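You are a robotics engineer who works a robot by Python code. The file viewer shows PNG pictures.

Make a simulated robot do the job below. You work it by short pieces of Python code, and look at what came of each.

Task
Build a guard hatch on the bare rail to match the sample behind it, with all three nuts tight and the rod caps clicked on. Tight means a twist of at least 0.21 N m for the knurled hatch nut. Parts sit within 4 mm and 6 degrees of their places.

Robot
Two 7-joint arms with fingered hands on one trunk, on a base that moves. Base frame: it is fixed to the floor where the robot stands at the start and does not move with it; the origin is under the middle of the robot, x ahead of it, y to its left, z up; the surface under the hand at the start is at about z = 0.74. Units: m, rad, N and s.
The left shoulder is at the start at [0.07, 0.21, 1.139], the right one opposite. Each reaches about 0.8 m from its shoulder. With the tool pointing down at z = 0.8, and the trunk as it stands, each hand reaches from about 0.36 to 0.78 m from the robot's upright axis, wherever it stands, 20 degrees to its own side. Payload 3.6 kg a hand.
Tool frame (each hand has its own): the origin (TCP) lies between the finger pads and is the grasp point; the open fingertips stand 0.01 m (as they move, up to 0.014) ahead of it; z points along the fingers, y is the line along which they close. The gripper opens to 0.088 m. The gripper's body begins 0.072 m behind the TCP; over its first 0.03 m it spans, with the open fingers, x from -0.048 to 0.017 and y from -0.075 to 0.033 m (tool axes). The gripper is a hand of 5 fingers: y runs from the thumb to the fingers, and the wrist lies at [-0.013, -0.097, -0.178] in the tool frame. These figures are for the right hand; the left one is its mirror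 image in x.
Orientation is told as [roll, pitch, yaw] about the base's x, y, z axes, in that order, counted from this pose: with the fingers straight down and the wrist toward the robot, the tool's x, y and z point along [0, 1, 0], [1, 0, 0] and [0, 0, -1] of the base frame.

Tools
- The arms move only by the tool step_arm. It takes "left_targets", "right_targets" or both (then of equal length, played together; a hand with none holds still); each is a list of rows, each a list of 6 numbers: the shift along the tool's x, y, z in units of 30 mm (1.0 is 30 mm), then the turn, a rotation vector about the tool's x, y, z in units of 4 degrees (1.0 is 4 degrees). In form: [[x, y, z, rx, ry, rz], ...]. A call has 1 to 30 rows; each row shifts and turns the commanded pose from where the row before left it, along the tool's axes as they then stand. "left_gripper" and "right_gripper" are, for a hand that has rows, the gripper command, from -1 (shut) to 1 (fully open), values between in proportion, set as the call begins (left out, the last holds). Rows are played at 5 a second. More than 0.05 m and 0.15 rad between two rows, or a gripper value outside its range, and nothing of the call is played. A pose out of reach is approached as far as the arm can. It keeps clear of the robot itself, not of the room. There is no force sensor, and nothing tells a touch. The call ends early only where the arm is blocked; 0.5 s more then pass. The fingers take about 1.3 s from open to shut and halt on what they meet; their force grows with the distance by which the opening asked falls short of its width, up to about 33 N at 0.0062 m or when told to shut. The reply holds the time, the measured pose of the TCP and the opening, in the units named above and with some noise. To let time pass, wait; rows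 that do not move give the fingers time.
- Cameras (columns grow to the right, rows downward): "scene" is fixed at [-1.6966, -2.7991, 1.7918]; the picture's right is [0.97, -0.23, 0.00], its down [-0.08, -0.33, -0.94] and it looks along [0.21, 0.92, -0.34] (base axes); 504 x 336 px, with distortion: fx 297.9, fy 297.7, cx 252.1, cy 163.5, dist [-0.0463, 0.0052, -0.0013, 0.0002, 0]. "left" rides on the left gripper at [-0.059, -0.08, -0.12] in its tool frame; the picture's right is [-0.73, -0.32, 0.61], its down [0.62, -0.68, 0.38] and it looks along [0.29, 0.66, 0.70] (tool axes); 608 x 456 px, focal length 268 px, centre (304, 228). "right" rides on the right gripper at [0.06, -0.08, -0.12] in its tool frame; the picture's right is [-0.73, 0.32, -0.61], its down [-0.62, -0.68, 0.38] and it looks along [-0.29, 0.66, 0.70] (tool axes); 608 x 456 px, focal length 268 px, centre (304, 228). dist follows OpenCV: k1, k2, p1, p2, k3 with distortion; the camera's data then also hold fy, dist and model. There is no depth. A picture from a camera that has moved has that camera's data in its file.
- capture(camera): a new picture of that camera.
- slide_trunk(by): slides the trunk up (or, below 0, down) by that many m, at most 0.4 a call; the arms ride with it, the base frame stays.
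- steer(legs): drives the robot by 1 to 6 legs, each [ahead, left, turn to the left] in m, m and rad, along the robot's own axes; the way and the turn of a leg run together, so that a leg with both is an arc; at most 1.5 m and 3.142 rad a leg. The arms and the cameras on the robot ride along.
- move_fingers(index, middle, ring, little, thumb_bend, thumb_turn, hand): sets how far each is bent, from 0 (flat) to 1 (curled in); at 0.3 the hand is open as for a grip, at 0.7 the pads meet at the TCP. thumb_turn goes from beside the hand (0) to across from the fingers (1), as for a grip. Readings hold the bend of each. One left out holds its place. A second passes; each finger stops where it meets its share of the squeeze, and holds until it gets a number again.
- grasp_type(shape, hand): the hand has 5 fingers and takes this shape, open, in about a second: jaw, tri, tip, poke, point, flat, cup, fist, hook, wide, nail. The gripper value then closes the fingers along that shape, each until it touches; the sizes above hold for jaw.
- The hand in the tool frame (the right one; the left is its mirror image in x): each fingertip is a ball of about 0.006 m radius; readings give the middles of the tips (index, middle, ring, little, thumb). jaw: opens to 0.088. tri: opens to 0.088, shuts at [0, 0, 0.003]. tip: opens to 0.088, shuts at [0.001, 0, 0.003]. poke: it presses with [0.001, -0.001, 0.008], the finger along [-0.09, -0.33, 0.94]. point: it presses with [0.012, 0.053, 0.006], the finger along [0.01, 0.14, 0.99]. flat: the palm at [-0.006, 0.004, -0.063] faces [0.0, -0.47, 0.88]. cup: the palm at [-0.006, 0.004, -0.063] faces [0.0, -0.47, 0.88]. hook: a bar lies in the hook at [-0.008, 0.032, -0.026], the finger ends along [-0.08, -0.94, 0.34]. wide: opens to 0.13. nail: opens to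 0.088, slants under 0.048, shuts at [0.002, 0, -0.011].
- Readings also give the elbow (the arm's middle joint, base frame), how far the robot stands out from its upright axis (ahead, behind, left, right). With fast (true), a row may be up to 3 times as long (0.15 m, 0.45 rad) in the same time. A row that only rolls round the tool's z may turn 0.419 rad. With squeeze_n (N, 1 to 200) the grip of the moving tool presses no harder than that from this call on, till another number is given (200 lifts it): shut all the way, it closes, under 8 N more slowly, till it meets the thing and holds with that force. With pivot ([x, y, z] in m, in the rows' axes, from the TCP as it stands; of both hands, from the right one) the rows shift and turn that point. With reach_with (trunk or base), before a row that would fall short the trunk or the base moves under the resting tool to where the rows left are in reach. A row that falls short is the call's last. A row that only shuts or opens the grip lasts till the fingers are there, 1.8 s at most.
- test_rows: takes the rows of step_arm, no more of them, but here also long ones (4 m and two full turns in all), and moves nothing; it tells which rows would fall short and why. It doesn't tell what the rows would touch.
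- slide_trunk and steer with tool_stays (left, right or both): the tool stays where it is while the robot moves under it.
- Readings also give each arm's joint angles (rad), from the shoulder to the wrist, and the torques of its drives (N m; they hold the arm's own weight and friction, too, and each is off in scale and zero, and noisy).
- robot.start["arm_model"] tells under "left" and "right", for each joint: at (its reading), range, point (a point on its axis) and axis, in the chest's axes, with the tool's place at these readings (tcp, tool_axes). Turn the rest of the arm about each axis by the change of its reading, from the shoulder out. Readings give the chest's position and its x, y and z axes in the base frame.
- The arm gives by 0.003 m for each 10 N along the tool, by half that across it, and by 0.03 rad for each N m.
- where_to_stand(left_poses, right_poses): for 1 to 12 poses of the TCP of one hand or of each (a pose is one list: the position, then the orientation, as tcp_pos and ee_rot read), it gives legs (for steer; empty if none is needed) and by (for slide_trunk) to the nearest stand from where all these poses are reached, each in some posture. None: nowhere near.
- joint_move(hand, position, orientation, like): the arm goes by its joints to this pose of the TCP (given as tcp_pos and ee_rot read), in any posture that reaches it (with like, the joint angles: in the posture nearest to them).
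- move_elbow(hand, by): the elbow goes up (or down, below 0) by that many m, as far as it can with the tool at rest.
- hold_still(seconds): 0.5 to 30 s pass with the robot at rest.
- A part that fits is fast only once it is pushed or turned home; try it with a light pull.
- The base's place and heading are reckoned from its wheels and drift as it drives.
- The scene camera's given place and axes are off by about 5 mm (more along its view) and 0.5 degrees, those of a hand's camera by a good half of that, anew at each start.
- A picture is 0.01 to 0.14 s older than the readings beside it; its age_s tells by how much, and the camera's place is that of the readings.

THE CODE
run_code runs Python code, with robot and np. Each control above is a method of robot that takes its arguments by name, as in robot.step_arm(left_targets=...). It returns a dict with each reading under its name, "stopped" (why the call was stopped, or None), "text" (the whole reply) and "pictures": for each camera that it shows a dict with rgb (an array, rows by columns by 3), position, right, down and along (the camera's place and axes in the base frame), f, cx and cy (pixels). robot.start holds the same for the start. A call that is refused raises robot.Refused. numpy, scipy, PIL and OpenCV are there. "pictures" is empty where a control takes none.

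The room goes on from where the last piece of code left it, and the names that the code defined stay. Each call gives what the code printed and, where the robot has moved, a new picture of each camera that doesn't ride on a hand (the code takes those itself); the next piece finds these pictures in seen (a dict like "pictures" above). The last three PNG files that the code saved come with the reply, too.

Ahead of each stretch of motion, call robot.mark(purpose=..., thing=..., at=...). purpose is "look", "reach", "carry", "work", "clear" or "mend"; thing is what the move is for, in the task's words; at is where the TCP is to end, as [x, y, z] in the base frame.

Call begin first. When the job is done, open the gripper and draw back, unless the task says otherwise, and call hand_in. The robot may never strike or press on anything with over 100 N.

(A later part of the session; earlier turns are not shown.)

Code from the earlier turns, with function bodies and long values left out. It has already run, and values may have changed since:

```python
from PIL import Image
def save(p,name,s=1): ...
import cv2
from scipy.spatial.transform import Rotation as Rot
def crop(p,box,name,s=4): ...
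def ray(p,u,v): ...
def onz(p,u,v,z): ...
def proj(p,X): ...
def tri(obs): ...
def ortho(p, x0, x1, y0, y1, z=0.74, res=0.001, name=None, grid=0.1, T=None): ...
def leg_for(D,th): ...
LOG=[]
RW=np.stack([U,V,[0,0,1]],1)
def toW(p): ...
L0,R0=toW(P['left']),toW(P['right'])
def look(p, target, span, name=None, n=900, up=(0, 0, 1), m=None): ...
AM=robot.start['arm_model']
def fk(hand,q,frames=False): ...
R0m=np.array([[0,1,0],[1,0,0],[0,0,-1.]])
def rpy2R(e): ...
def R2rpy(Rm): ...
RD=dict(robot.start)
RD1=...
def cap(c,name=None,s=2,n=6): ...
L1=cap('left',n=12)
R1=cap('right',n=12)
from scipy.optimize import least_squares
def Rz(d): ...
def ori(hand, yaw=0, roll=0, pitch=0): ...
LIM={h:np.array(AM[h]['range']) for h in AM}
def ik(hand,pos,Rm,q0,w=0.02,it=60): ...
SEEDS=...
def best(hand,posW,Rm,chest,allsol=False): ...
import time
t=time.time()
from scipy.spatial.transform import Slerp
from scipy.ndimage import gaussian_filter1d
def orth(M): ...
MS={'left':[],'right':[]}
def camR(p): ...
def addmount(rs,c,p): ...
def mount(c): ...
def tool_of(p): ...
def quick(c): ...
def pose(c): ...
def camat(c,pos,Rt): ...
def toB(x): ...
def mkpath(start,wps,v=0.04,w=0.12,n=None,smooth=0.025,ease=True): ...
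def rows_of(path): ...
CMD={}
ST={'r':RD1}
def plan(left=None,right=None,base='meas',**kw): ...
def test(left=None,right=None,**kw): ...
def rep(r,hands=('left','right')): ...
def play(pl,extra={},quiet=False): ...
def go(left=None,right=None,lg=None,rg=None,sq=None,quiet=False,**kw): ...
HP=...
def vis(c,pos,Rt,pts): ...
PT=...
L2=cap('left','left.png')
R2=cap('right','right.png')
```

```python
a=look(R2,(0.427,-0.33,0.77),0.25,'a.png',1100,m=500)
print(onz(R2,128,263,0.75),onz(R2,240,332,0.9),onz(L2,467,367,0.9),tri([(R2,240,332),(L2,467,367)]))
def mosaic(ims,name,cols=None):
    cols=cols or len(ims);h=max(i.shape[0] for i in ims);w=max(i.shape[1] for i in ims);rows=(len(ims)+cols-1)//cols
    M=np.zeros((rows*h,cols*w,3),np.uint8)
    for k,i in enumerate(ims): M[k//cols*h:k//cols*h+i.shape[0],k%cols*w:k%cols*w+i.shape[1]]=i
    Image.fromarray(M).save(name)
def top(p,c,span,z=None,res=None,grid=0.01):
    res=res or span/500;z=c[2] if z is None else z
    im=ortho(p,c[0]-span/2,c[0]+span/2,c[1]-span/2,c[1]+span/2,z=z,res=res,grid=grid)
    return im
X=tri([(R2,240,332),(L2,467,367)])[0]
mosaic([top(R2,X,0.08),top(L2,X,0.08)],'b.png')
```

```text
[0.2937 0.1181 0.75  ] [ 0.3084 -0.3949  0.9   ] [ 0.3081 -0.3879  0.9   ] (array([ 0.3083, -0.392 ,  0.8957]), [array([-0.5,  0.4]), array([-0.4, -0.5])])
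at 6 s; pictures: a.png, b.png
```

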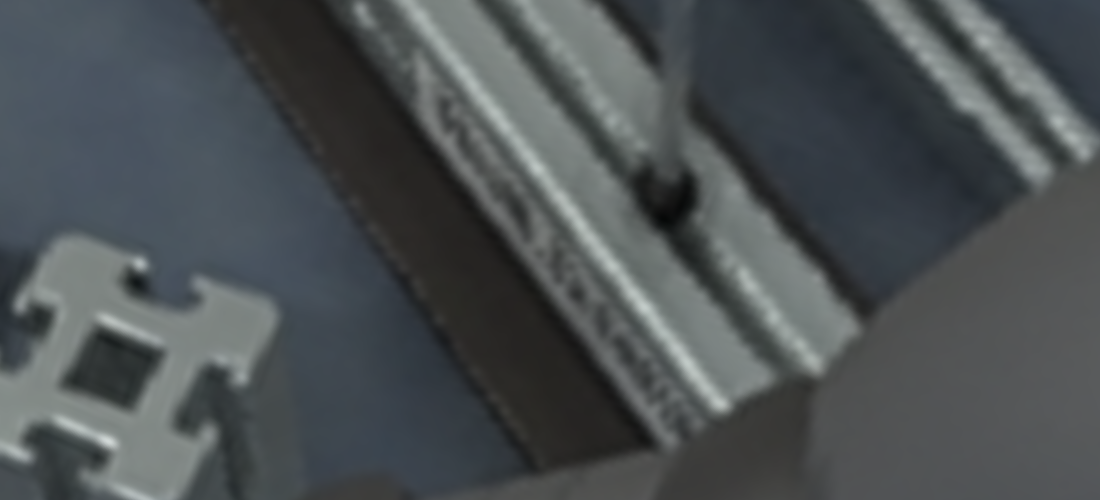

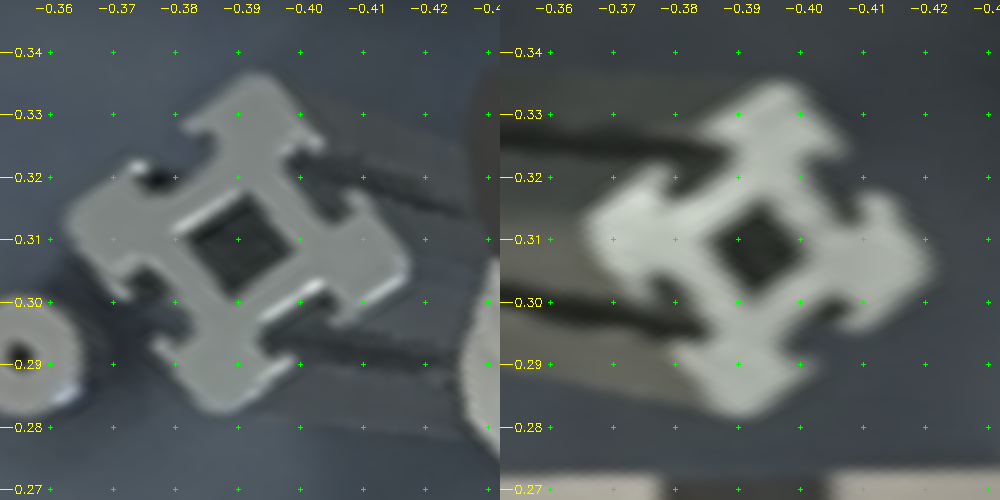

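```python
LM={'capA':('y',(0.742,0.157,0.748),0.016),'capB':('y',(0.528,-0.443,0.748),0.016),'capC':('y',(0.294,0.118,0.748),0.016),
'sc1':('y',(0.786,-0.448,1.017),0.016),'sc2':('y',(0.786,-0.611,1.017),0.016),'sc3':('y',(0.786,-0.773,1.017),0.016),
'nA':('d',(0.817,0.002,0.751),0.006),'nB':('d',(0.705,-0.108,0.751),0.006),'nC':('d',(0.302,-0.24,0.751),0.006),
'redh':('d',(0.655,-0.416,0.757),0.007),'blueh':('d',(0.815,-0.334,0.756),0.007),'redb':('w',(0.622,-0.389,0.766),0.014),
'pA':('d',(0.78,-0.079,0.897),0.008),'pB':('d',(0.795,-0.222,0.897),0.008),'pC':('d',(0.309,-0.391,0.897),0.008)}
LM={k:[t,np.array(x),r_] for k,(t,x,r_) in LM.items()}
def inhand(p,uv):
    uu=uv[0] if p['cam']=='right' else 608-uv[0]
    return cv2.pointPolygonTest(HP.astype(np.float32),(float(uu),float(uv[1])),True)>-2
def blob(p,typ,X,rad,n=96,up=None):
    X=np.array(X,float)
    if (X-p['position'])@p['along']<0.03: return None
    uv=proj(p,X)
    if not(6<uv[0]<602 and 6<uv[1]<450): return None
    span=rad*6;q=look(p,X,span,n=n,up=(1e-3,0,1));im=q['rgb'].astype(float);s=n/span
    if typ=='y': f=np.minimum(im[...,0],im[...,1]*1.25)-im[...,2]
    elif typ=='d': f=-im.max(2)
    elif typ=='w': f=im.min(2)
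    yy,xx=np.mgrid[:n,:n];c=np.array([n/2,n/2])
    if typ=='d':
        g=cv2.GaussianBlur(f,(0,0),rad*s*0.3)-cv2.GaussianBlur(f,(0,0),rad*s*0.9);g[(xx-c[0])**2+(yy-c[1])**2>(rad*s*1.0)**2]=-1e9
        j=np.unravel_index(g.argmax(),g.shape);c=np.array([j[1],j[0]],float)
    for it in range(5):
        rr=np.hypot(xx-c[0],yy-c[1]);m=rr<rad*s*(1.3 if it==0 and typ!='d' else 1)
        bg=np.median(f[(rr>rad*s*0.9)&(rr<rad*s*1.2)]);pk=f[m].max()
        if typ=='y': w=np.clip((f-bg)/(pk-bg+1e-6)-0.2,0,0.25)*m
        else: w=np.clip((f-bg)/(pk-bg+1e-6)-0.35,0,0.4)*m
        if w.sum()<1: return None
        c=np.array([(w*xx).sum(),(w*yy).sum()])/w.sum()
    d=ray(q,c[0],c[1]);uv=proj(p,p['position']+d)
    v_=cv2.resize(q['rgb'],(128,128));cv2.drawMarker(v_,(int(c[0]*128/n),int(c[1]*128/n)),(255,0,0),0,7)
    return uv,pk-bg,v_
def detect(ps,names=None,fn='a.png',cols=10):
    ims=[];out={}
    for k in names or LM:
        t,X,rad=LM[k]
        for p in ps:
            b=blob(p,t,X,rad)
            if b is None or inhand(p,b[0]) or b[1]<(40 if t=='y' else 12): continue
            cv2.putText(b[2],'%s %d'%(k,p['id']),(2,12),0,0.42,(255,255,255),1);ims.append(b[2]);out[(k,p['id'])]=b[0]
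    if ims: mosaic(ims,fn,min(cols,len(ims)))
    return out
print([ (p['id'],p['cam']) for p in LOG])
O=detect(LOG)
```

```text
[(0, 'left'), (1, 'right'), (2, 'left'), (3, 'right'), (4, 'left'), (5, 'right')]
at 6 s; pictures: a.png
```

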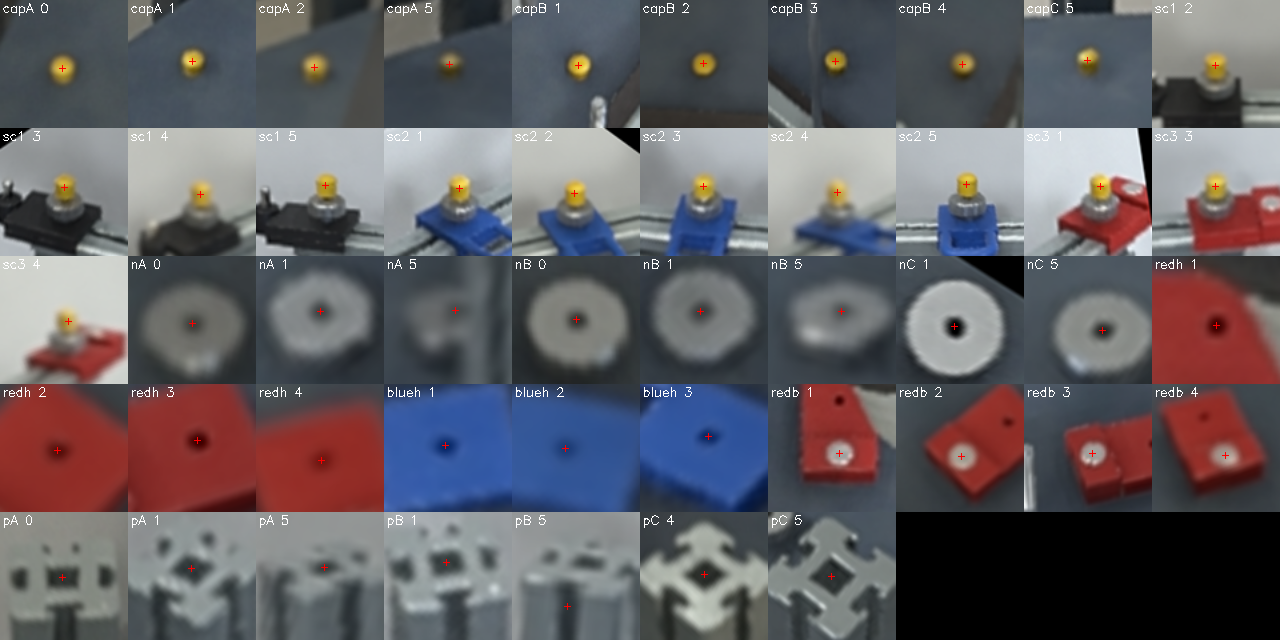

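```python
for k in[('nA',5),('pB',5),('pA',5)]: O.pop(k,None)
OBS=dict(O)
for p in LOG: p['stand']=0 if p['id']<2 else 1
STAND=1
CAL={'left':np.zeros(6),'right':np.zeros(6)};SOFF={0:np.zeros(6),1:np.zeros(6)};SC={0:np.array([0,0,0.]),1:np.array([-0.02,-0.357,0])}
def s2w(st,pos,Rm):
    o=SOFF[st];Q=Rot.from_rotvec(o[3:]).as_matrix();c=SC[st]
    return Q@(pos-c)+c+o[:3],Q@Rm
def w2s(st,pos,Rm):
    o=SOFF[st];Q=Rot.from_rotvec(o[3:]).as_matrix();c=SC[st]
    return Q.T@(np.array(pos)-c-o[:3])+c,Q.T@Rm
def cal(p):
    if p.get('calib'): p=p['raw']
    C=camR(p);d=CAL[p['cam']];pos=p['position']+C@d[:3];C=C@Rot.from_rotvec(d[3:]).as_matrix()
    pos,C=s2w(p.get('stand',STAND),pos,C)
    q=dict(p);q.update(position=pos,right=C[:,0],down=C[:,1],along=C[:,2],calib=True,raw=p);return q
def bundle(verbose=True,sp=0.0003,sr=0.0005):
    names=sorted({k for k,i in OBS});names=[k for k in names if sum(1 for kk,i in OBS if kk==k)>1]
    ids=sorted({i for k,i in OBS if k in names});sts=[s for s in SOFF if s!=1]
    by={i:[(names.index(k),OBS[(k,j)]) for k,j in OBS if j==i and k in names] for i in ids}
    byi={i:np.array([a for a,b in by[i]]) for i in ids};byu={i:np.array([b for a,b in by[i]]) for i in ids}
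    raw={i:(LOG[i]['position'],camR(LOG[i])) for i in ids}
    x0=np.r_[CAL['left'],CAL['right'],np.concatenate([SOFF[s] for s in sts]),np.concatenate([LM[k][1] for k in names]),np.zeros(6*len(ids))]
    ns=len(sts);nl=len(names)
    def res(x,full=False):
        CAL['left']=x[:6];CAL['right']=x[6:12]
        for j,s in enumerate(sts): SOFF[s]=x[12+6*j:18+6*j]
        X=x[12+6*ns:12+6*ns+3*nl].reshape(-1,3);E=x[12+6*ns+3*nl:].reshape(-1,6);out=[];det={}
        for j,i in enumerate(ids):
            pos,C=raw[i];d=CAL[LOG[i]['cam']]+E[j];pos=pos+C@d[:3];C=C@Rot.from_rotvec(d[3:]).as_matrix();pos,C=s2w(LOG[i]['stand'],pos,C)
            Y=(X[byi[i]]-pos)@C;e=Y[:,:2]/Y[:,2:]*267.8+[304,228]-byu[i];out.append(e.ravel()/0.25);det[i]=e
        if full: return det
        e=np.concatenate(out);e=np.sign(e)*np.sqrt(2*2*(np.sqrt(1+e*e/2)-1))
        pr=[x[:12]/np.tile([.003]*3+[.005]*3,2),x[12:12+6*ns]/np.tile([.01,.01,.0002,.0004,.0004,.01],ns),(E/([sp]*3+[sr]*3)).ravel()]
        return np.r_[e,np.concatenate(pr)]
    s=least_squares(res,x0,x_scale=1e-3,max_nfev=15);det=res(s.x,True)
    X=s.x[12+6*ns:12+6*ns+3*nl].reshape(-1,3);sd=np.sqrt(np.diag(np.linalg.inv(s.jac.T@s.jac)))
    for j,k in enumerate(names): LM[k][1]=X[j].copy()
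    if verbose:
        for j,h in enumerate(['left','right']): print(h,np.round(CAL[h]*1e3,1),'+-',np.round(sd[6*j:6*j+6]*1e3,1))
        for j,st in enumerate(sts): print('stand',st,np.round(SOFF[st]*1e3,1))
        if verbose>1:
            for j,k in enumerate(names): print(k,X[j],np.round(sd[12+6*ns+3*j:15+6*ns+3*j]*1e3,1))
        al=np.concatenate([det[i] for i in ids]);print('rms px',np.sqrt((al**2).mean()))
        print('bad',[(names[a],i,np.round(e,1)) for i in ids for a,e in zip(byi[i],det[i]) if np.abs(e).max()>0.7])
bundle(2)
```

```text
left [ 1.3 -2.8 -2.4  0.6 -0.8  3. ] +- [1.5 1.7 1.1 2.  2.1 1.5]
right [ 2.2  2.9  4.5  2.4 -6.1 -3.1] +- [1.3 1.8 1.1 1.6 1.7 1.1]
stand 0 [-0.9 -4.1 -0.   0.   0.1  5.1]
blueh [ 0.8159 -0.3331  0.7553] [2.7 1.1 1.8]
capA [0.7375 0.1543 0.7495] [2.7 1.9 2. ]
capB [ 0.528  -0.4454  0.7485] [2.2 0.9 1.3]
nA [ 0.8121 -0.0005  0.7564] [3.  1.5 2.7]
nB [ 0.7027 -0.11    0.7559] [2.5 1.3 1.8]
nC [ 0.306  -0.2471  0.7527] [2.2 1.2 1.8]
pA [ 0.7776 -0.0807  0.9002] [2.6 1.2 1.9]
pC [ 0.309  -0.3937  0.8983] [2.1 1.  1.1]
redb [ 0.6193 -0.3939  0.761 ] [2.2 1.  1.3]
redh [ 0.6558 -0.4166  0.7547] [2.3 1.  1.4]
sc1 [ 0.7796 -0.4513  1.0211] [2.4 0.8 1. ]
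sc2 [ 0.7806 -0.6121  1.0212] [2.4 0.8 1.1]
sc3 [ 0.7812 -0.7724  1.0211] [2.6 1.2 1.4]
rms px 0.09043045676431755
bad []
at 6 s; pictures: none, as the robot has not moved
```

```python
_tool_raw=tool_of
def tool_of(p):
    if p.get('calib'): p=p['raw']
    pos,Rt=_tool_raw(p);return s2w(p.get('stand',STAND),pos,Rt)
def cap(c,name=None,s=2,n=6):
    ps=[robot.capture(camera=c)['pictures'][c] for i in range(n)]
    p=dict(ps[-1]); p['rgb']=np.clip(np.mean([q['rgb'] for q in ps],0)+0.5,0,255).astype(np.uint8)
    p=toW(p);p['cam']=c;p['stand']=STAND;LOG.append(p);p['id']=len(LOG)-1
    if name: save(p,name,s)
    return cal(p)
def toB(x): return [round(float(a),4) for a in RW@w2s(STAND,x,np.eye(3))[0]]
def gv(w): return float(np.clip(w/0.088*2-1,-1,1))
Rg=ori('right',38.7,75)
pl=test(right=[((0.309,-0.394,0.96),Rg),((0.309,-0.394,0.875),Rg),((0.309,-0.394,1.17),Rg),((0.447,-0.502,1.18),ori('right',0,75)),((0.447,-0.502,0.92),ori('right',0,75))],v=0.05,w=0.14)
```

```text
24 rows; every row is in reach
right fingertips at the last pose, as now bent (base frame): [[0.28, -0.645, 0.924], [0.28, -0.648, 0.911], [0.278, -0.654, 0.898], [0.269, -0.671, 0.889], [0.187, -0.611, 0.92]]
at 6 s; pictures: scene
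```

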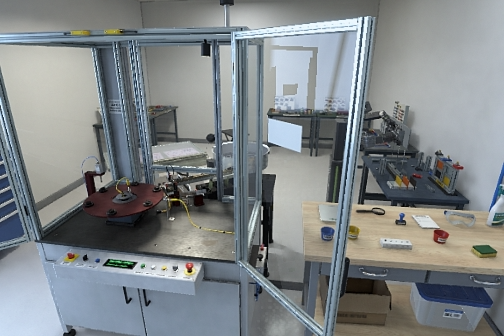

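```python
robot.mark(purpose='reach',thing='near post',at=toB((0.309,-0.394,0.875)))
r=robot.grasp_type(shape='tri',hand='right')
go(right=[((0.309,-0.394,0.945),Rg)],v=0.03)
print(ST['r']['right_fingertips'],ST['r']['right_bend'])
R3=cap('right','right.png');L3=cap('left','left.png')
```

```text
right [ 0.3077 -0.3936  0.9477]  err mm [-1.3  0.4  2.7] deg [0.38 0.34 0.03] w 0.0862 q [ 0.48  1.02 -0.88  2.16  2.21 -0.67  0.14] tq [6.9 5.1 5.6 2.8 0.4 0.  0.2]
t 9.1 stopped None chest [-0.0182 -0.3553  1.1402]
[[0.0073, 0.0487, 0.0027], [-0.0065, 0.0499, 0.0025], [-0.0214, -0.0057, -0.046], [-0.0295, -0.0067, -0.0525], [-0.0003, -0.0503, 0.0008]] [0.31, 0.3, 0.95, 0.96, 0.3, 0.97]
at 9 s; pictures: scene, right.png, left.png
```

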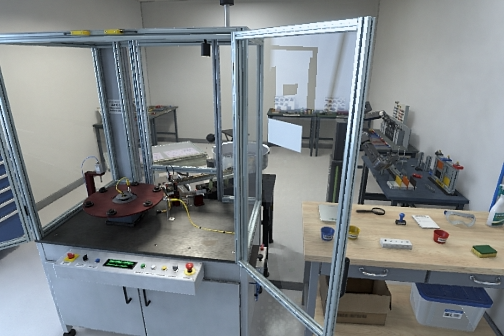

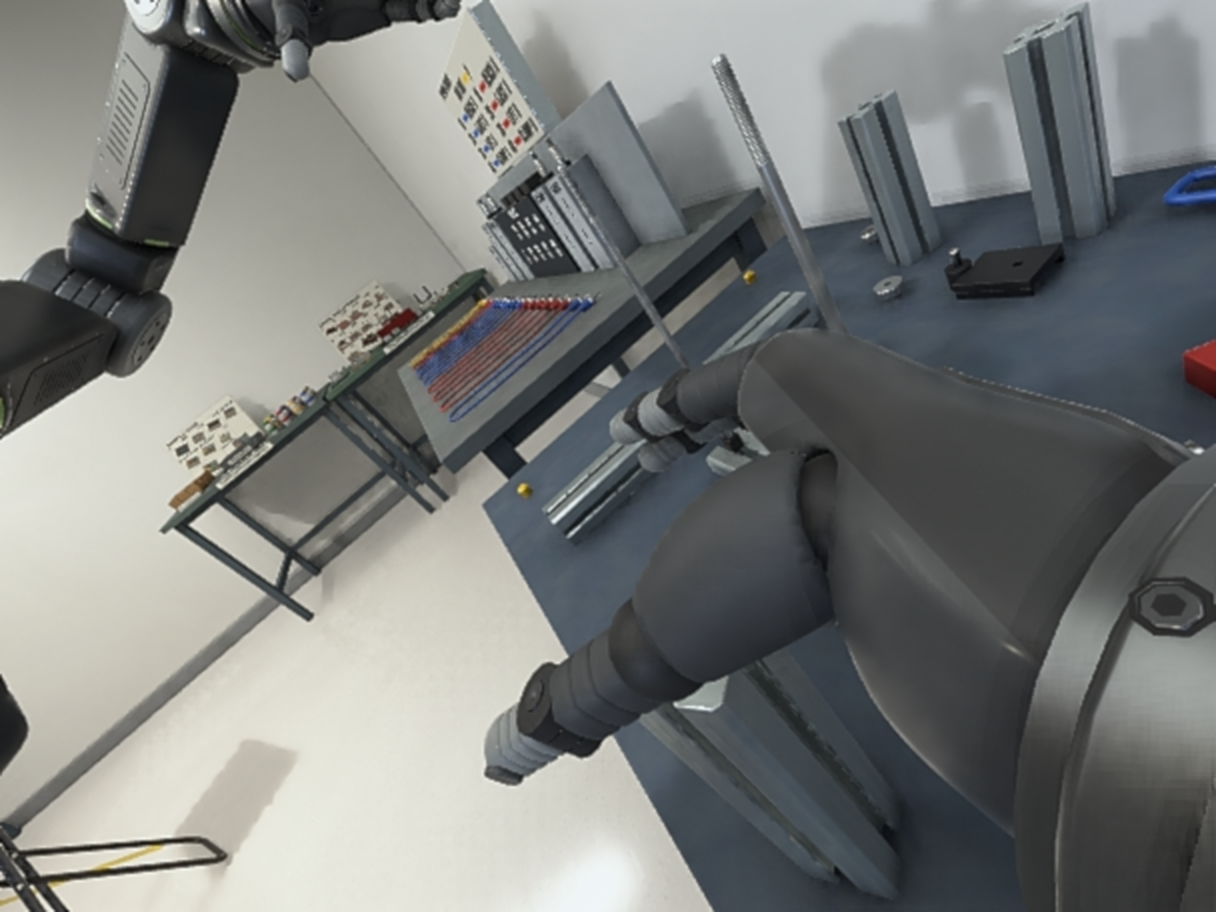

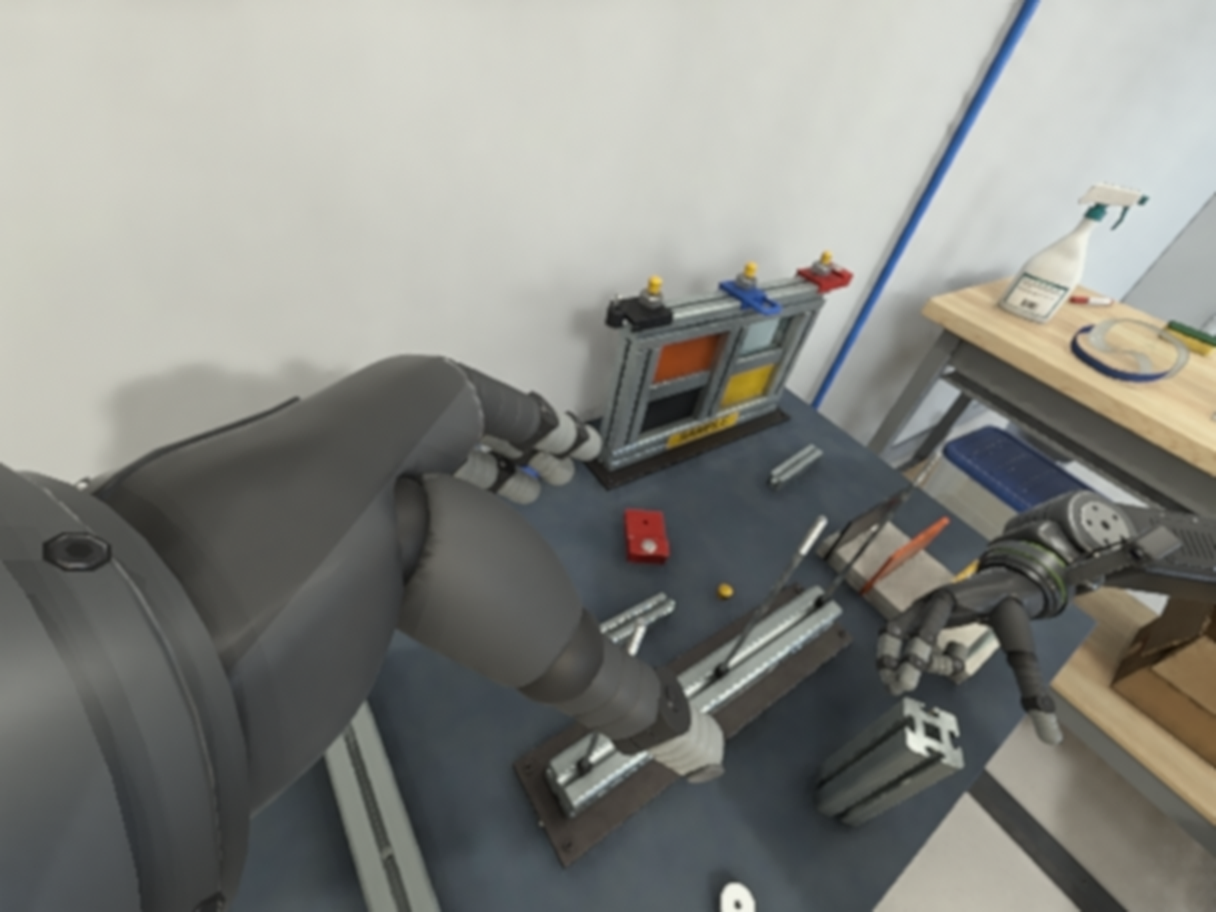

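```python
def rect(p,o,ax,ay,w,h,res,grid=0.01,lab=True):
    # plane through o, image right=ax, image up=ay; w=(a0,a1), h=(b0,b1)
    aa=np.arange(w[0],w[1],res);bb=np.arange(h[1],h[0],-res);B_,A_=np.meshgrid(bb,aa,indexing='ij')
    Pt=np.array(o,float)+A_[...,None]*np.array(ax,float)+B_[...,None]*np.array(ay,float);uv=proj(p,Pt).astype(np.float32)
    im=cv2.remap(np.asarray(p['rgb']).astype(np.uint8),uv[...,0],uv[...,1],cv2.INTER_CUBIC)
    if grid:
        for a in np.arange(np.ceil(w[0]/grid)*grid,w[1],grid):
            c=int(round((a-w[0])/res))
            if lab: cv2.putText(im,'%d'%round(a*1e3),(c-10,12),0,0.38,(255,255,0),1)
            for b in np.arange(np.ceil(h[0]/grid)*grid,h[1],grid): cv2.drawMarker(im,(c,int(round((h[1]-b)/res))),(0,255,0),0,3)
        if lab:
            for b in np.arange(np.ceil(h[0]/grid)*grid,h[1],grid): cv2.putText(im,'%d'%round(b*1e3),(2,int(round((h[1]-b)/res))+4),0,0.38,(255,255,0),1)
    return im
pos,Rt=pose('right')
ims=[rect(L3,pos+x*Rt[:,0],-Rt[:,1],-Rt[:,2],(-0.08,0.08),(-0.03,0.1),0.00025) for x in(0.0,-0.021)]
mosaic(ims,'b.png')
print(Rt.T@(L3['position']-pos))
O=detect([R3,L3]);print(O.keys())
```

```text
[0.3801 0.2513 0.1502]
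dict_keys([('capA', 6), ('capB', 7), ('capC', 6), ('sc1', 7), ('sc2', 7), ('sc3', 7), ('nA', 6), ('nB', 6), ('redh', 7), ('redb', 7), ('pA', 6), ('pB', 6), ('pC', 7)])
at 9 s; pictures: b.png, a.png
```

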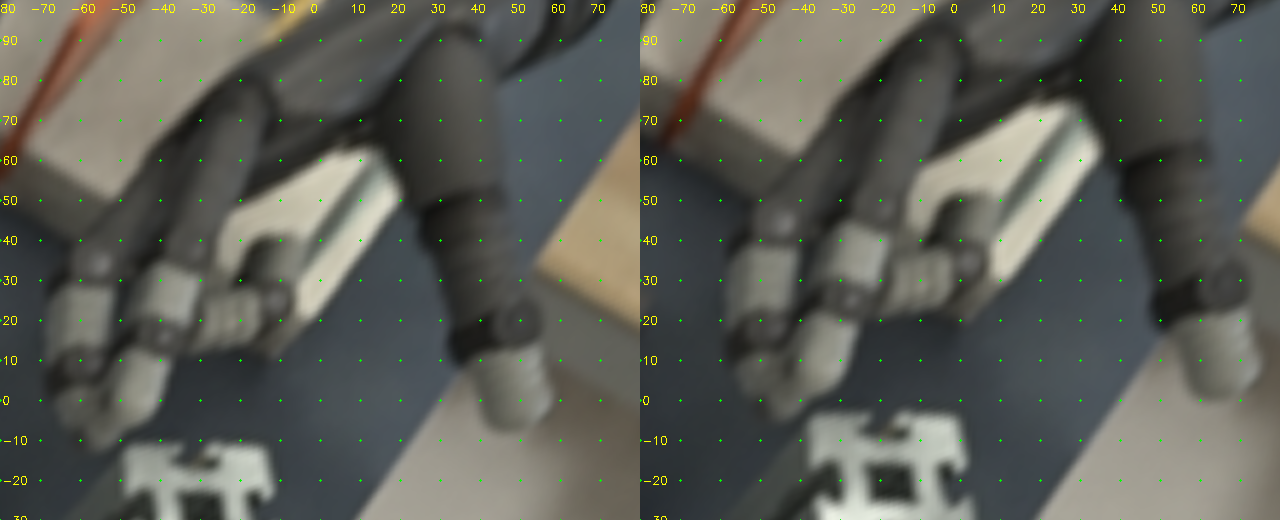

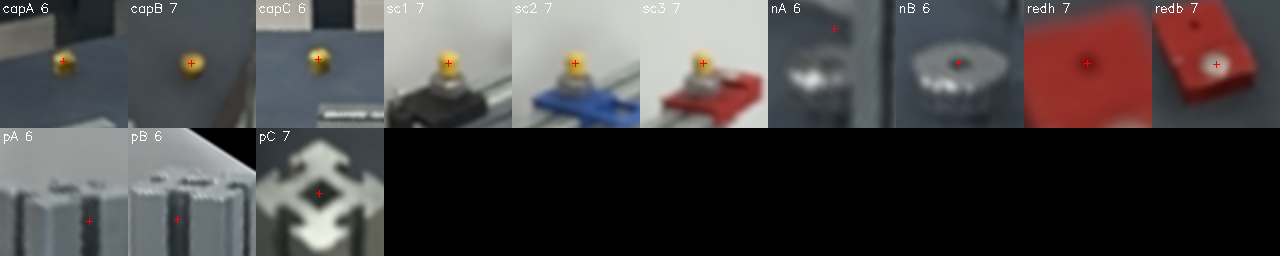

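```python
for k in[('nA',6),('pA',6),('pB',6),('nB',6)]: O.pop(k,None)
OBS.update(O);bundle(2)
def box_edges(c,Rm,d):
    c=np.array(c,float);E=[]
    for ax in range(3):
        o=[i for i in range(3) if i!=ax]
        for s1 in(-1,1):
            for s2 in(-1,1):
                a=np.zeros(3);a[o[0]]=s1*d[o[0]]/2;a[o[1]]=s2*d[o[1]]/2;b=a.copy();a[ax]=-d[ax]/2;b[ax]=d[ax]/2
                E.append((c+Rm@a,c+Rm@b))
    return E
def draw(q,E,col=(255,0,0),im=None,th=1):
    im=q['rgb'].copy() if im is None else im
    for a,b in E:
        A_,B_=proj(q,a),proj(q,b);cv2.line(im,tuple((A_*16).astype(int)),tuple((B_*16).astype(int)),col,th,cv2.LINE_AA,4)
    return im
pc=LM['pC'][1].copy()
sdir=Rz(38.7)@np.array([0,1,0])
tg=np.array([pc[0],pc[1],0.876])-0.0028*sdir
go(right=[(tg,Rg)],v=0.02)
R4=cap('right');L4=cap('left')
E=box_edges((pc[0],pc[1],0.82),Rz(38.7),(0.04,0.04,0.16))
mosaic([draw(look(R4,(pc[0],pc[1],0.85),0.24,n=800),E),draw(look(L4,(pc[0],pc[1],0.85),0.2,n=800),E)],'b.png')
```

```text
left [ 1.5 -3.2 -2.7 -0.2 -1.1  3.7] +- [1.4 1.6 0.9 1.8 2.  1.3]
right [ 2.2  3.2  4.2  2.4 -6.4 -2.5] +- [1.2 1.7 1.  1.6 1.6 0.9]
stand 0 [-0.7 -4.2  0.  -0.   0.   5.4]
blueh [ 0.8158 -0.333   0.7552] [2.6 1.  1.7]
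capA [0.7368 0.1541 0.7506] [2.4 1.7 1.6]
capB [ 0.5279 -0.4452  0.7484] [2.1 0.9 1.1]
capC [0.2922 0.1139 0.7531] [2.2 5.9 3.3]
nA [ 0.8117 -0.0004  0.7567] [2.8 1.4 2.6]
nB [ 0.7025 -0.1099  0.7561] [2.3 1.2 1.7]
nC [ 0.3058 -0.2468  0.7529] [2.  1.1 1.7]
pA [ 0.7774 -0.0806  0.9004] [2.5 1.1 1.8]
pC [ 0.3088 -0.3934  0.8981] [2.  0.9 1. ]
redb [ 0.6191 -0.3936  0.7606] [2.1 0.9 1.1]
redh [ 0.6557 -0.4165  0.7546] [2.1 0.9 1.2]
sc1 [ 0.7794 -0.4514  1.0212] [2.2 0.7 0.9]
sc2 [ 0.7807 -0.6122  1.021 ] [2.3 0.8 1. ]
sc3 [ 0.7812 -0.7725  1.0207] [2.5 1.1 1.3]
rms px 0.09242669803068011
bad []
right [ 0.3113 -0.3959  0.8745]  err mm [ 0.7 -0.4 -1.5] deg [ 0.04 -0.11 -0.13] w 0.0862 q [ 0.35  0.92 -0.88  1.99  2.21 -0.73 -0.08] tq [ 6.6  5.8  5.4  3.3  0.5 -0.3  0.2]
t 10.8 stopped None chest [-0.0182 -0.3553  1.1402]
at 11 s; pictures: scene, b.png
```

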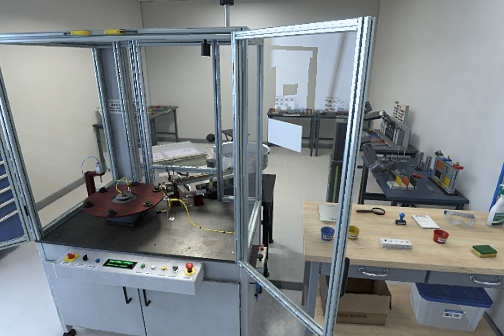

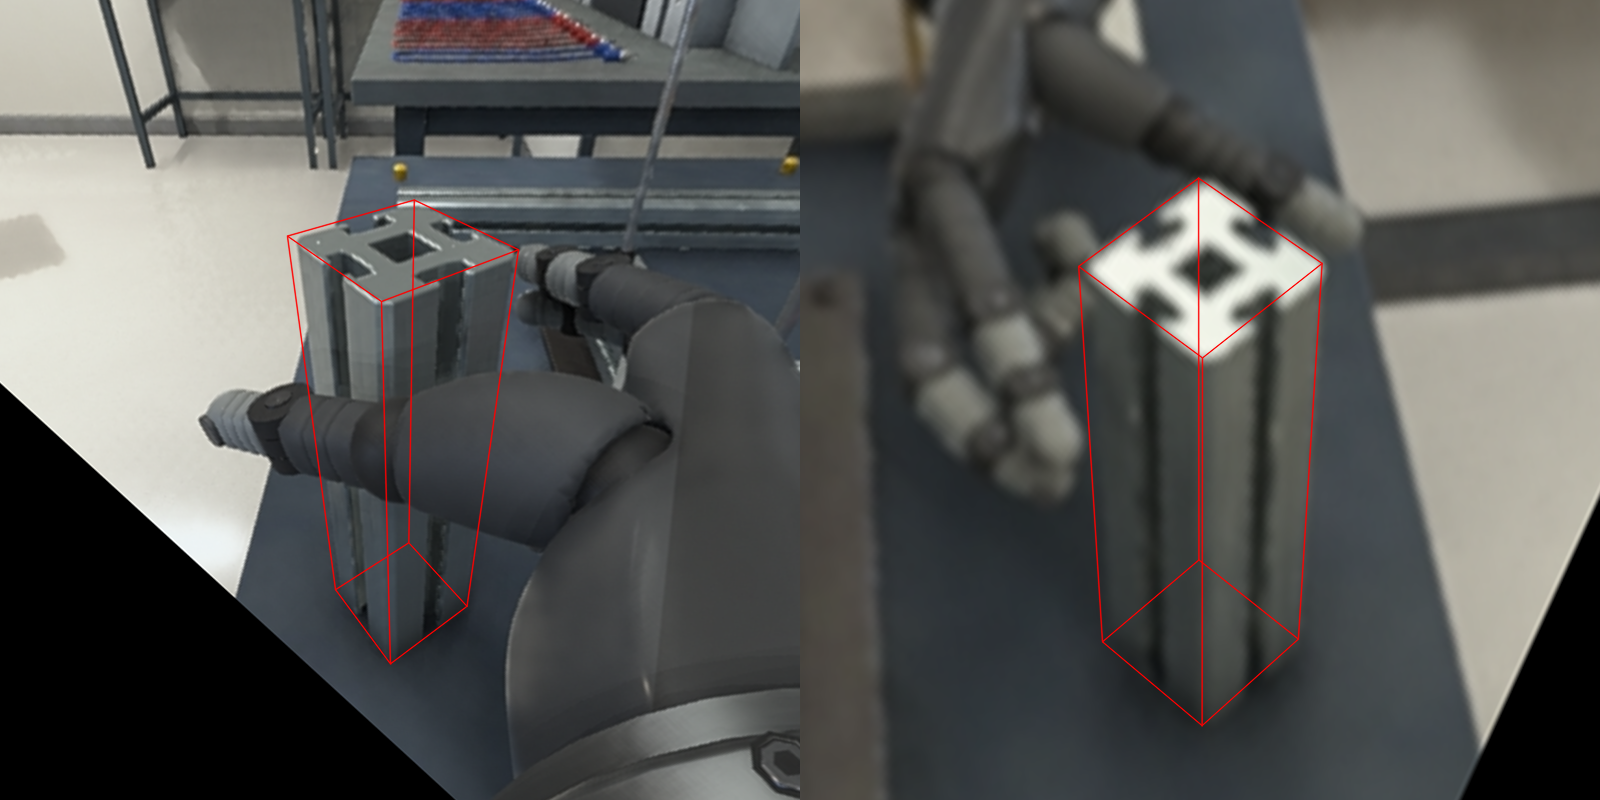

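```python
O=detect([R4,L4],['pC','capA','capC']);OBS.update(O);bundle(1)
def grip(h,val,sq=None,n=1):
    ex={} if sq is None else {'squeeze_n':sq}
    r=robot.step_arm(**{h+'_targets':[[0]*6]*n,h+'_gripper':val},**ex);rep(r,(h,));print(r[h+'_fingertips'],r[h+'_bend']);return r
grip('right',-1,25)
R5=cap('right');L5=cap('left')
pc=LM['pC'][1].copy();print(pc)
E=box_edges((pc[0],pc[1],pc[2]-0.08),Rz(38.7),(0.04,0.04,0.16))
mosaic([draw(look(R5,(pc[0],pc[1],0.85),0.24,n=800),E),draw(look(L5,(pc[0],pc[1],0.85),0.2,n=800),E)],'b.png')
```

```text
left [ 1.7 -4.  -2.4 -0.2 -1.4  4. ] +- [1.3 1.6 0.9 1.7 1.9 1.3]
right [ 2.5  2.8  4.4  2.2 -6.4 -2.1] +- [1.2 1.6 0.9 1.2 1.5 0.9]
stand 0 [-0.5 -4.7  0.  -0.   0.   5.2]
rms px 0.11990996538439908
bad []
right [ 0.3111 -0.3961  0.8741]  err mm [ 0.5 -0.6 -1.9] deg [-0.02 -0.1  -0.13] w 0.0318 q [ 0.35  0.92 -0.88  1.99  2.21 -0.73 -0.08] tq [ 7.4  5.4  5.5  3.5  0.6 -0.1  0.2]
t 13.3 stopped None chest [-0.0183 -0.3553  1.1402]
[[0.0063, 0.0213, 0.0027], [-0.0073, 0.0226, 0.0032], [-0.0213, -0.006, -0.0493], [-0.0312, -0.0067, -0.0541], [0.0002, -0.0214, 0.0022]] [0.57, 0.55, 0.97, 0.98, 0.55, 1.0]
[ 0.309  -0.3934  0.8989]
at 13 s; pictures: scene, a.png, b.png
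```

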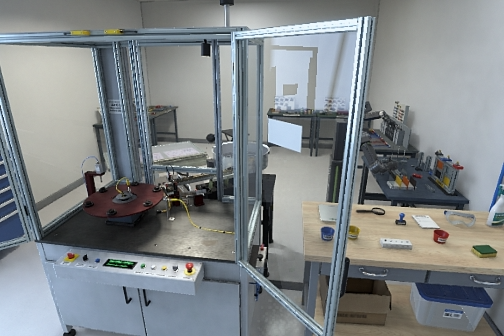

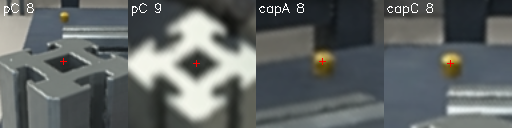

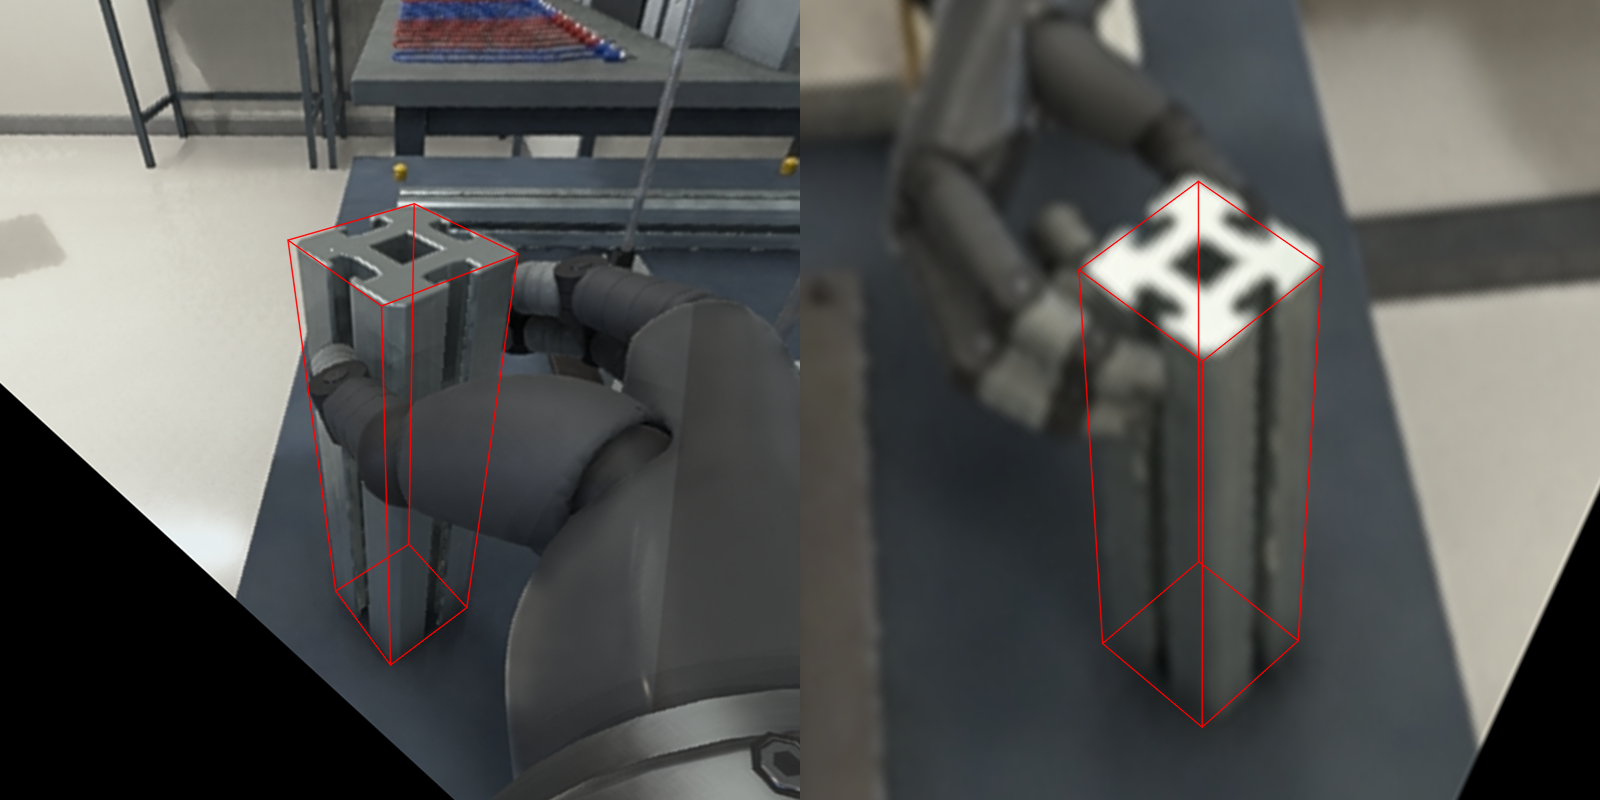

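```python
from scipy.ndimage import map_coordinates
def prep(p):
    raw=p.get('raw',p)
    if 'f32' not in raw: raw['f32']=np.sqrt(np.asarray(raw['rgb']).astype(np.float32)*128)
    return raw['f32']
def samp(im,uv):
    return cv2.remap(im,uv[...,0].astype(np.float32),uv[...,1].astype(np.float32),cv2.INTER_CUBIC)
def find_edges(p,X,Tn,rng,mask=None,thr=4):
    uv=proj(p,X);t=proj(p,X+Tn*1e-4)-uv;t/=np.linalg.norm(t,axis=1,keepdims=True)+1e-12;nrm=np.stack([-t[:,1],t[:,0]],1)
    ss=np.arange(-rng-1,rng+1.01,0.25);im=prep(p)
    pr=sum(samp(im,uv[:,None]+nrm[:,None]*ss[None,:,None]+k*t[:,None]) for k in(-1,0,1))/3
    g=np.linalg.norm(gaussian_filter1d(pr,2.0,axis=1,order=1),axis=2)*4
    ismax=np.zeros_like(g,bool);ismax[:,1:-1]=(g[:,1:-1]>=g[:,:-2])&(g[:,1:-1]>g[:,2:]);ismax&=(np.abs(ss)<=rng)[None]
    sc=np.where(ismax,np.sqrt(g)*np.exp(-0.5*(ss/(rng*0.8))**2)[None],0);j=sc.argmax(1).clip(1,len(ss)-2);i=np.arange(len(X))
    a,b,c=g[i,j-1],g[i,j],g[i,j+1];off=ss[j]+0.25*np.clip(0.5*(a-c)/(a-2*b+c-1e-9),-1,1)
    ok=(sc[i,j]>0)&(b>thr)&(uv[:,0]>3)&(uv[:,0]<604)&(uv[:,1]>3)&(uv[:,1]<452)&((X-p['position'])@p['along']>0.02)
    if mask is not None: ok&=~mask(p,uv,X)
    return uv+nrm*off[:,None],nrm,ok,np.minimum(b/20,1)
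def seg_pts(segs,step=0.003):
    X=[];T=[]
    for a,b in segs:
        a=np.array(a,float);b=np.array(b,float);l=np.linalg.norm(b-a);n=max(1,int(l/step))
        for k in range(n): X.append(a+(b-a)*(k+0.5)/n);T.append((b-a)/l)
    return np.array(X).reshape(-1,3),np.array(T).reshape(-1,3)
def polymask(polys):
    def m(p,uv,X):
        out=np.zeros(len(uv),bool)
        for pl in polys.get(p['cam'],[]):
            out|=np.array([cv2.pointPolygonTest(np.array(pl,np.float32),(float(a),float(b)),True)>-2 for a,b in uv])
        return out
    return m
HPL=HP*[-1,1]+[608,0]
OPENMASK=polymask({'right':[HP],'left':[HPL]})
def fit(model,c,Rm,ps,free=(1,1,1,1,1,1),rngs=(4,3,2,1.5,1.2,1.2),mask=OPENMASK,step=0.003,sig=None,verbose=True):
    c=np.array(c,float);Rm=np.array(Rm);fr=np.array(free,bool);c0=c.copy();Rm0=Rm.copy();sig=np.array(sig if sig is not None else [.02]*3+[.2]*3)
    for rng in rngs:
        D=[]
        for p in ps:
            X,T=seg_pts(model(Rm.T@(p['position']-c)),step)
            if len(X)==0: continue
            f,nrm,ok,w=find_edges(p,X@Rm.T+c,T@Rm.T,rng,mask);D.append((p,X[ok],f[ok],nrm[ok],w[ok]))
        def res(x):
            d=np.zeros(6);d[fr]=x;R2=Rot.from_rotvec(d[3:]).as_matrix()@Rm
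            pri=np.r_[c+d[:3]-c0,Rot.from_matrix(R2@Rm0.T).as_rotvec()]/sig
            return np.concatenate([((proj(p,X@R2.T+c+d[:3])-f)*nrm).sum(1)*np.sqrt(w) for p,X,f,nrm,w in D if len(X)]+[pri[fr]])
        s=least_squares(res,np.zeros(fr.sum()),loss='cauchy',f_scale=max(0.3,rng/4),x_scale=1e-3)
        d=np.zeros(6);d[fr]=s.x;c=c+d[:3];Rm=Rot.from_rotvec(d[3:]).as_matrix()@Rm
    if verbose: print('fit',c,'rpy',np.round(Rot.from_matrix(Rm).as_euler('xyz',degrees=True),2),'n',[len(d[1]) for d in D],'med px',round(np.median(np.abs(s.fun)),2))
    return c,Rm
def medges(model,c,Rm,p): return [(c+Rm@np.array(a),c+Rm@np.array(b)) for a,b in model(Rm.T@(p['position']-c))]
def show(model,c,Rm,ps,span,name='b.png',n=700,tg=None):
    ims=[]
    for p in ps:
        q=look(p,c if tg is None else tg,span,n=n,up=(1e-3,0,1));im=draw(q,medges(model,c,Rm,p));ims.append((im*0.6+q['rgb']*0.4).astype(np.uint8))
    mosaic(ims,name,min(len(ims),3 if n<520 else 2))
def cyl(r,z0,z1):
    def m(o):
        d=np.hypot(o[0],o[1]);a=np.arctan2(o[1],o[0]);b=np.arccos(min(1,r/d))
        return [((r*np.cos(t),r*np.sin(t),z0),(r*np.cos(t),r*np.sin(t),z1)) for t in(a+b,a-b)]
    return m
def post(o,H=0.08,g=0.005,rc=0.003,hh=0.0062):
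    S=[]
    for k in range(4):
        Q=Rz(90*k);oo=Q.T@o;add=lambda a,b:S.append((Q@np.array(a),Q@np.array(b)))
        for sgn in(1,-1):
            if oo[2]*sgn>H or oo[0]>0.02:
                add((0.02,g+.001,sgn*H),(0.02,0.02-rc,sgn*H));add((0.02,-g-.001,sgn*H),(0.02,-0.02+rc,sgn*H))
            if oo[2]*sgn>H+0.01: add((hh,-hh+.001,sgn*H),(hh,hh-.001,sgn*H))
        if oo[0]>0.03:
            if oo[1]>-0.5*oo[0]: add((0.02,g,-H+.002),(0.02,g,H-.002))
            if oo[1]<0.5*oo[0]: add((0.02,-g,-H+.002),(0.02,-g,H-.002))
    cs=np.array([[(0.02-rc)*sx+rc*np.cos(t),(0.02-rc)*sy+rc*np.sin(t)] for sx in(1,-1) for sy in(1,-1) for t in np.arange(0,6.28,0.2)])
    d=cs-o[:2];an=np.arctan2(-o[0]*d[:,1]+o[1]*d[:,0],-o[0]*d[:,0]-o[1]*d[:,1])
    for j in(an.argmin(),an.argmax()): S.append((np.r_[cs[j],-H+.002],np.r_[cs[j],H-.002]))
    return S
C=lambda i:cal(LOG[i])
RODS=[]
for v_ in(-0.181,-0.342,-0.503):
    c,_=fit(cyl(0.003,0.81,1.01),(0.447,v_,0),np.eye(3),[C(i) for i in(1,2,3,4,5,6,8)],free=(1,1,0,0,0,0),step=0.005);RODS.append(c)
ims=[]
for c in RODS:
    for i in(1,2,3,4,5,6):
        p=C(i);d=c-p['position'];d[2]=0;d/=np.linalg.norm(d);ims.append(rect(p,c,np.cross(d,[0,0,1]),[0,0,1],(-0.011,0.011),(0.76,1.04),0.0003,lab=(i==1)))
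mosaic(ims,'a.png')
cp,Rp=fit(post,(0.309,-0.3934,0.819),Rz(38.7),[R4,L4])
cp,Rp=fit(post,(0.309,-0.3934,0.819),Rz(43),[R5,L5])
show(post,cp,Rp,[R5,L5],0.22)
```

```text
fit [ 0.4458 -0.1848  0.    ] rpy [0. 0. 0.] n [72, 58, 0, 22, 67, 53, 66] med px 0.28
fit [ 0.4477 -0.3439  0.    ] rpy [0. 0. 0.] n [75, 75, 0, 58, 66, 35, 38] med px 0.28
fit [ 0.4492 -0.5048  0.    ] rpy [0. 0. 0.] n [0, 65, 56, 71, 0, 0, 0] med px 0.27
fit [ 0.3088 -0.3932  0.8191] rpy [ 0.49 -0.35 39.68] n [140, 181] med px 0.44
fit [ 0.3092 -0.3938  0.8194] rpy [ 0.9  -0.38 43.24] n [165, 188] med px 0.4
at 13 s; pictures: a.png, b.png
```

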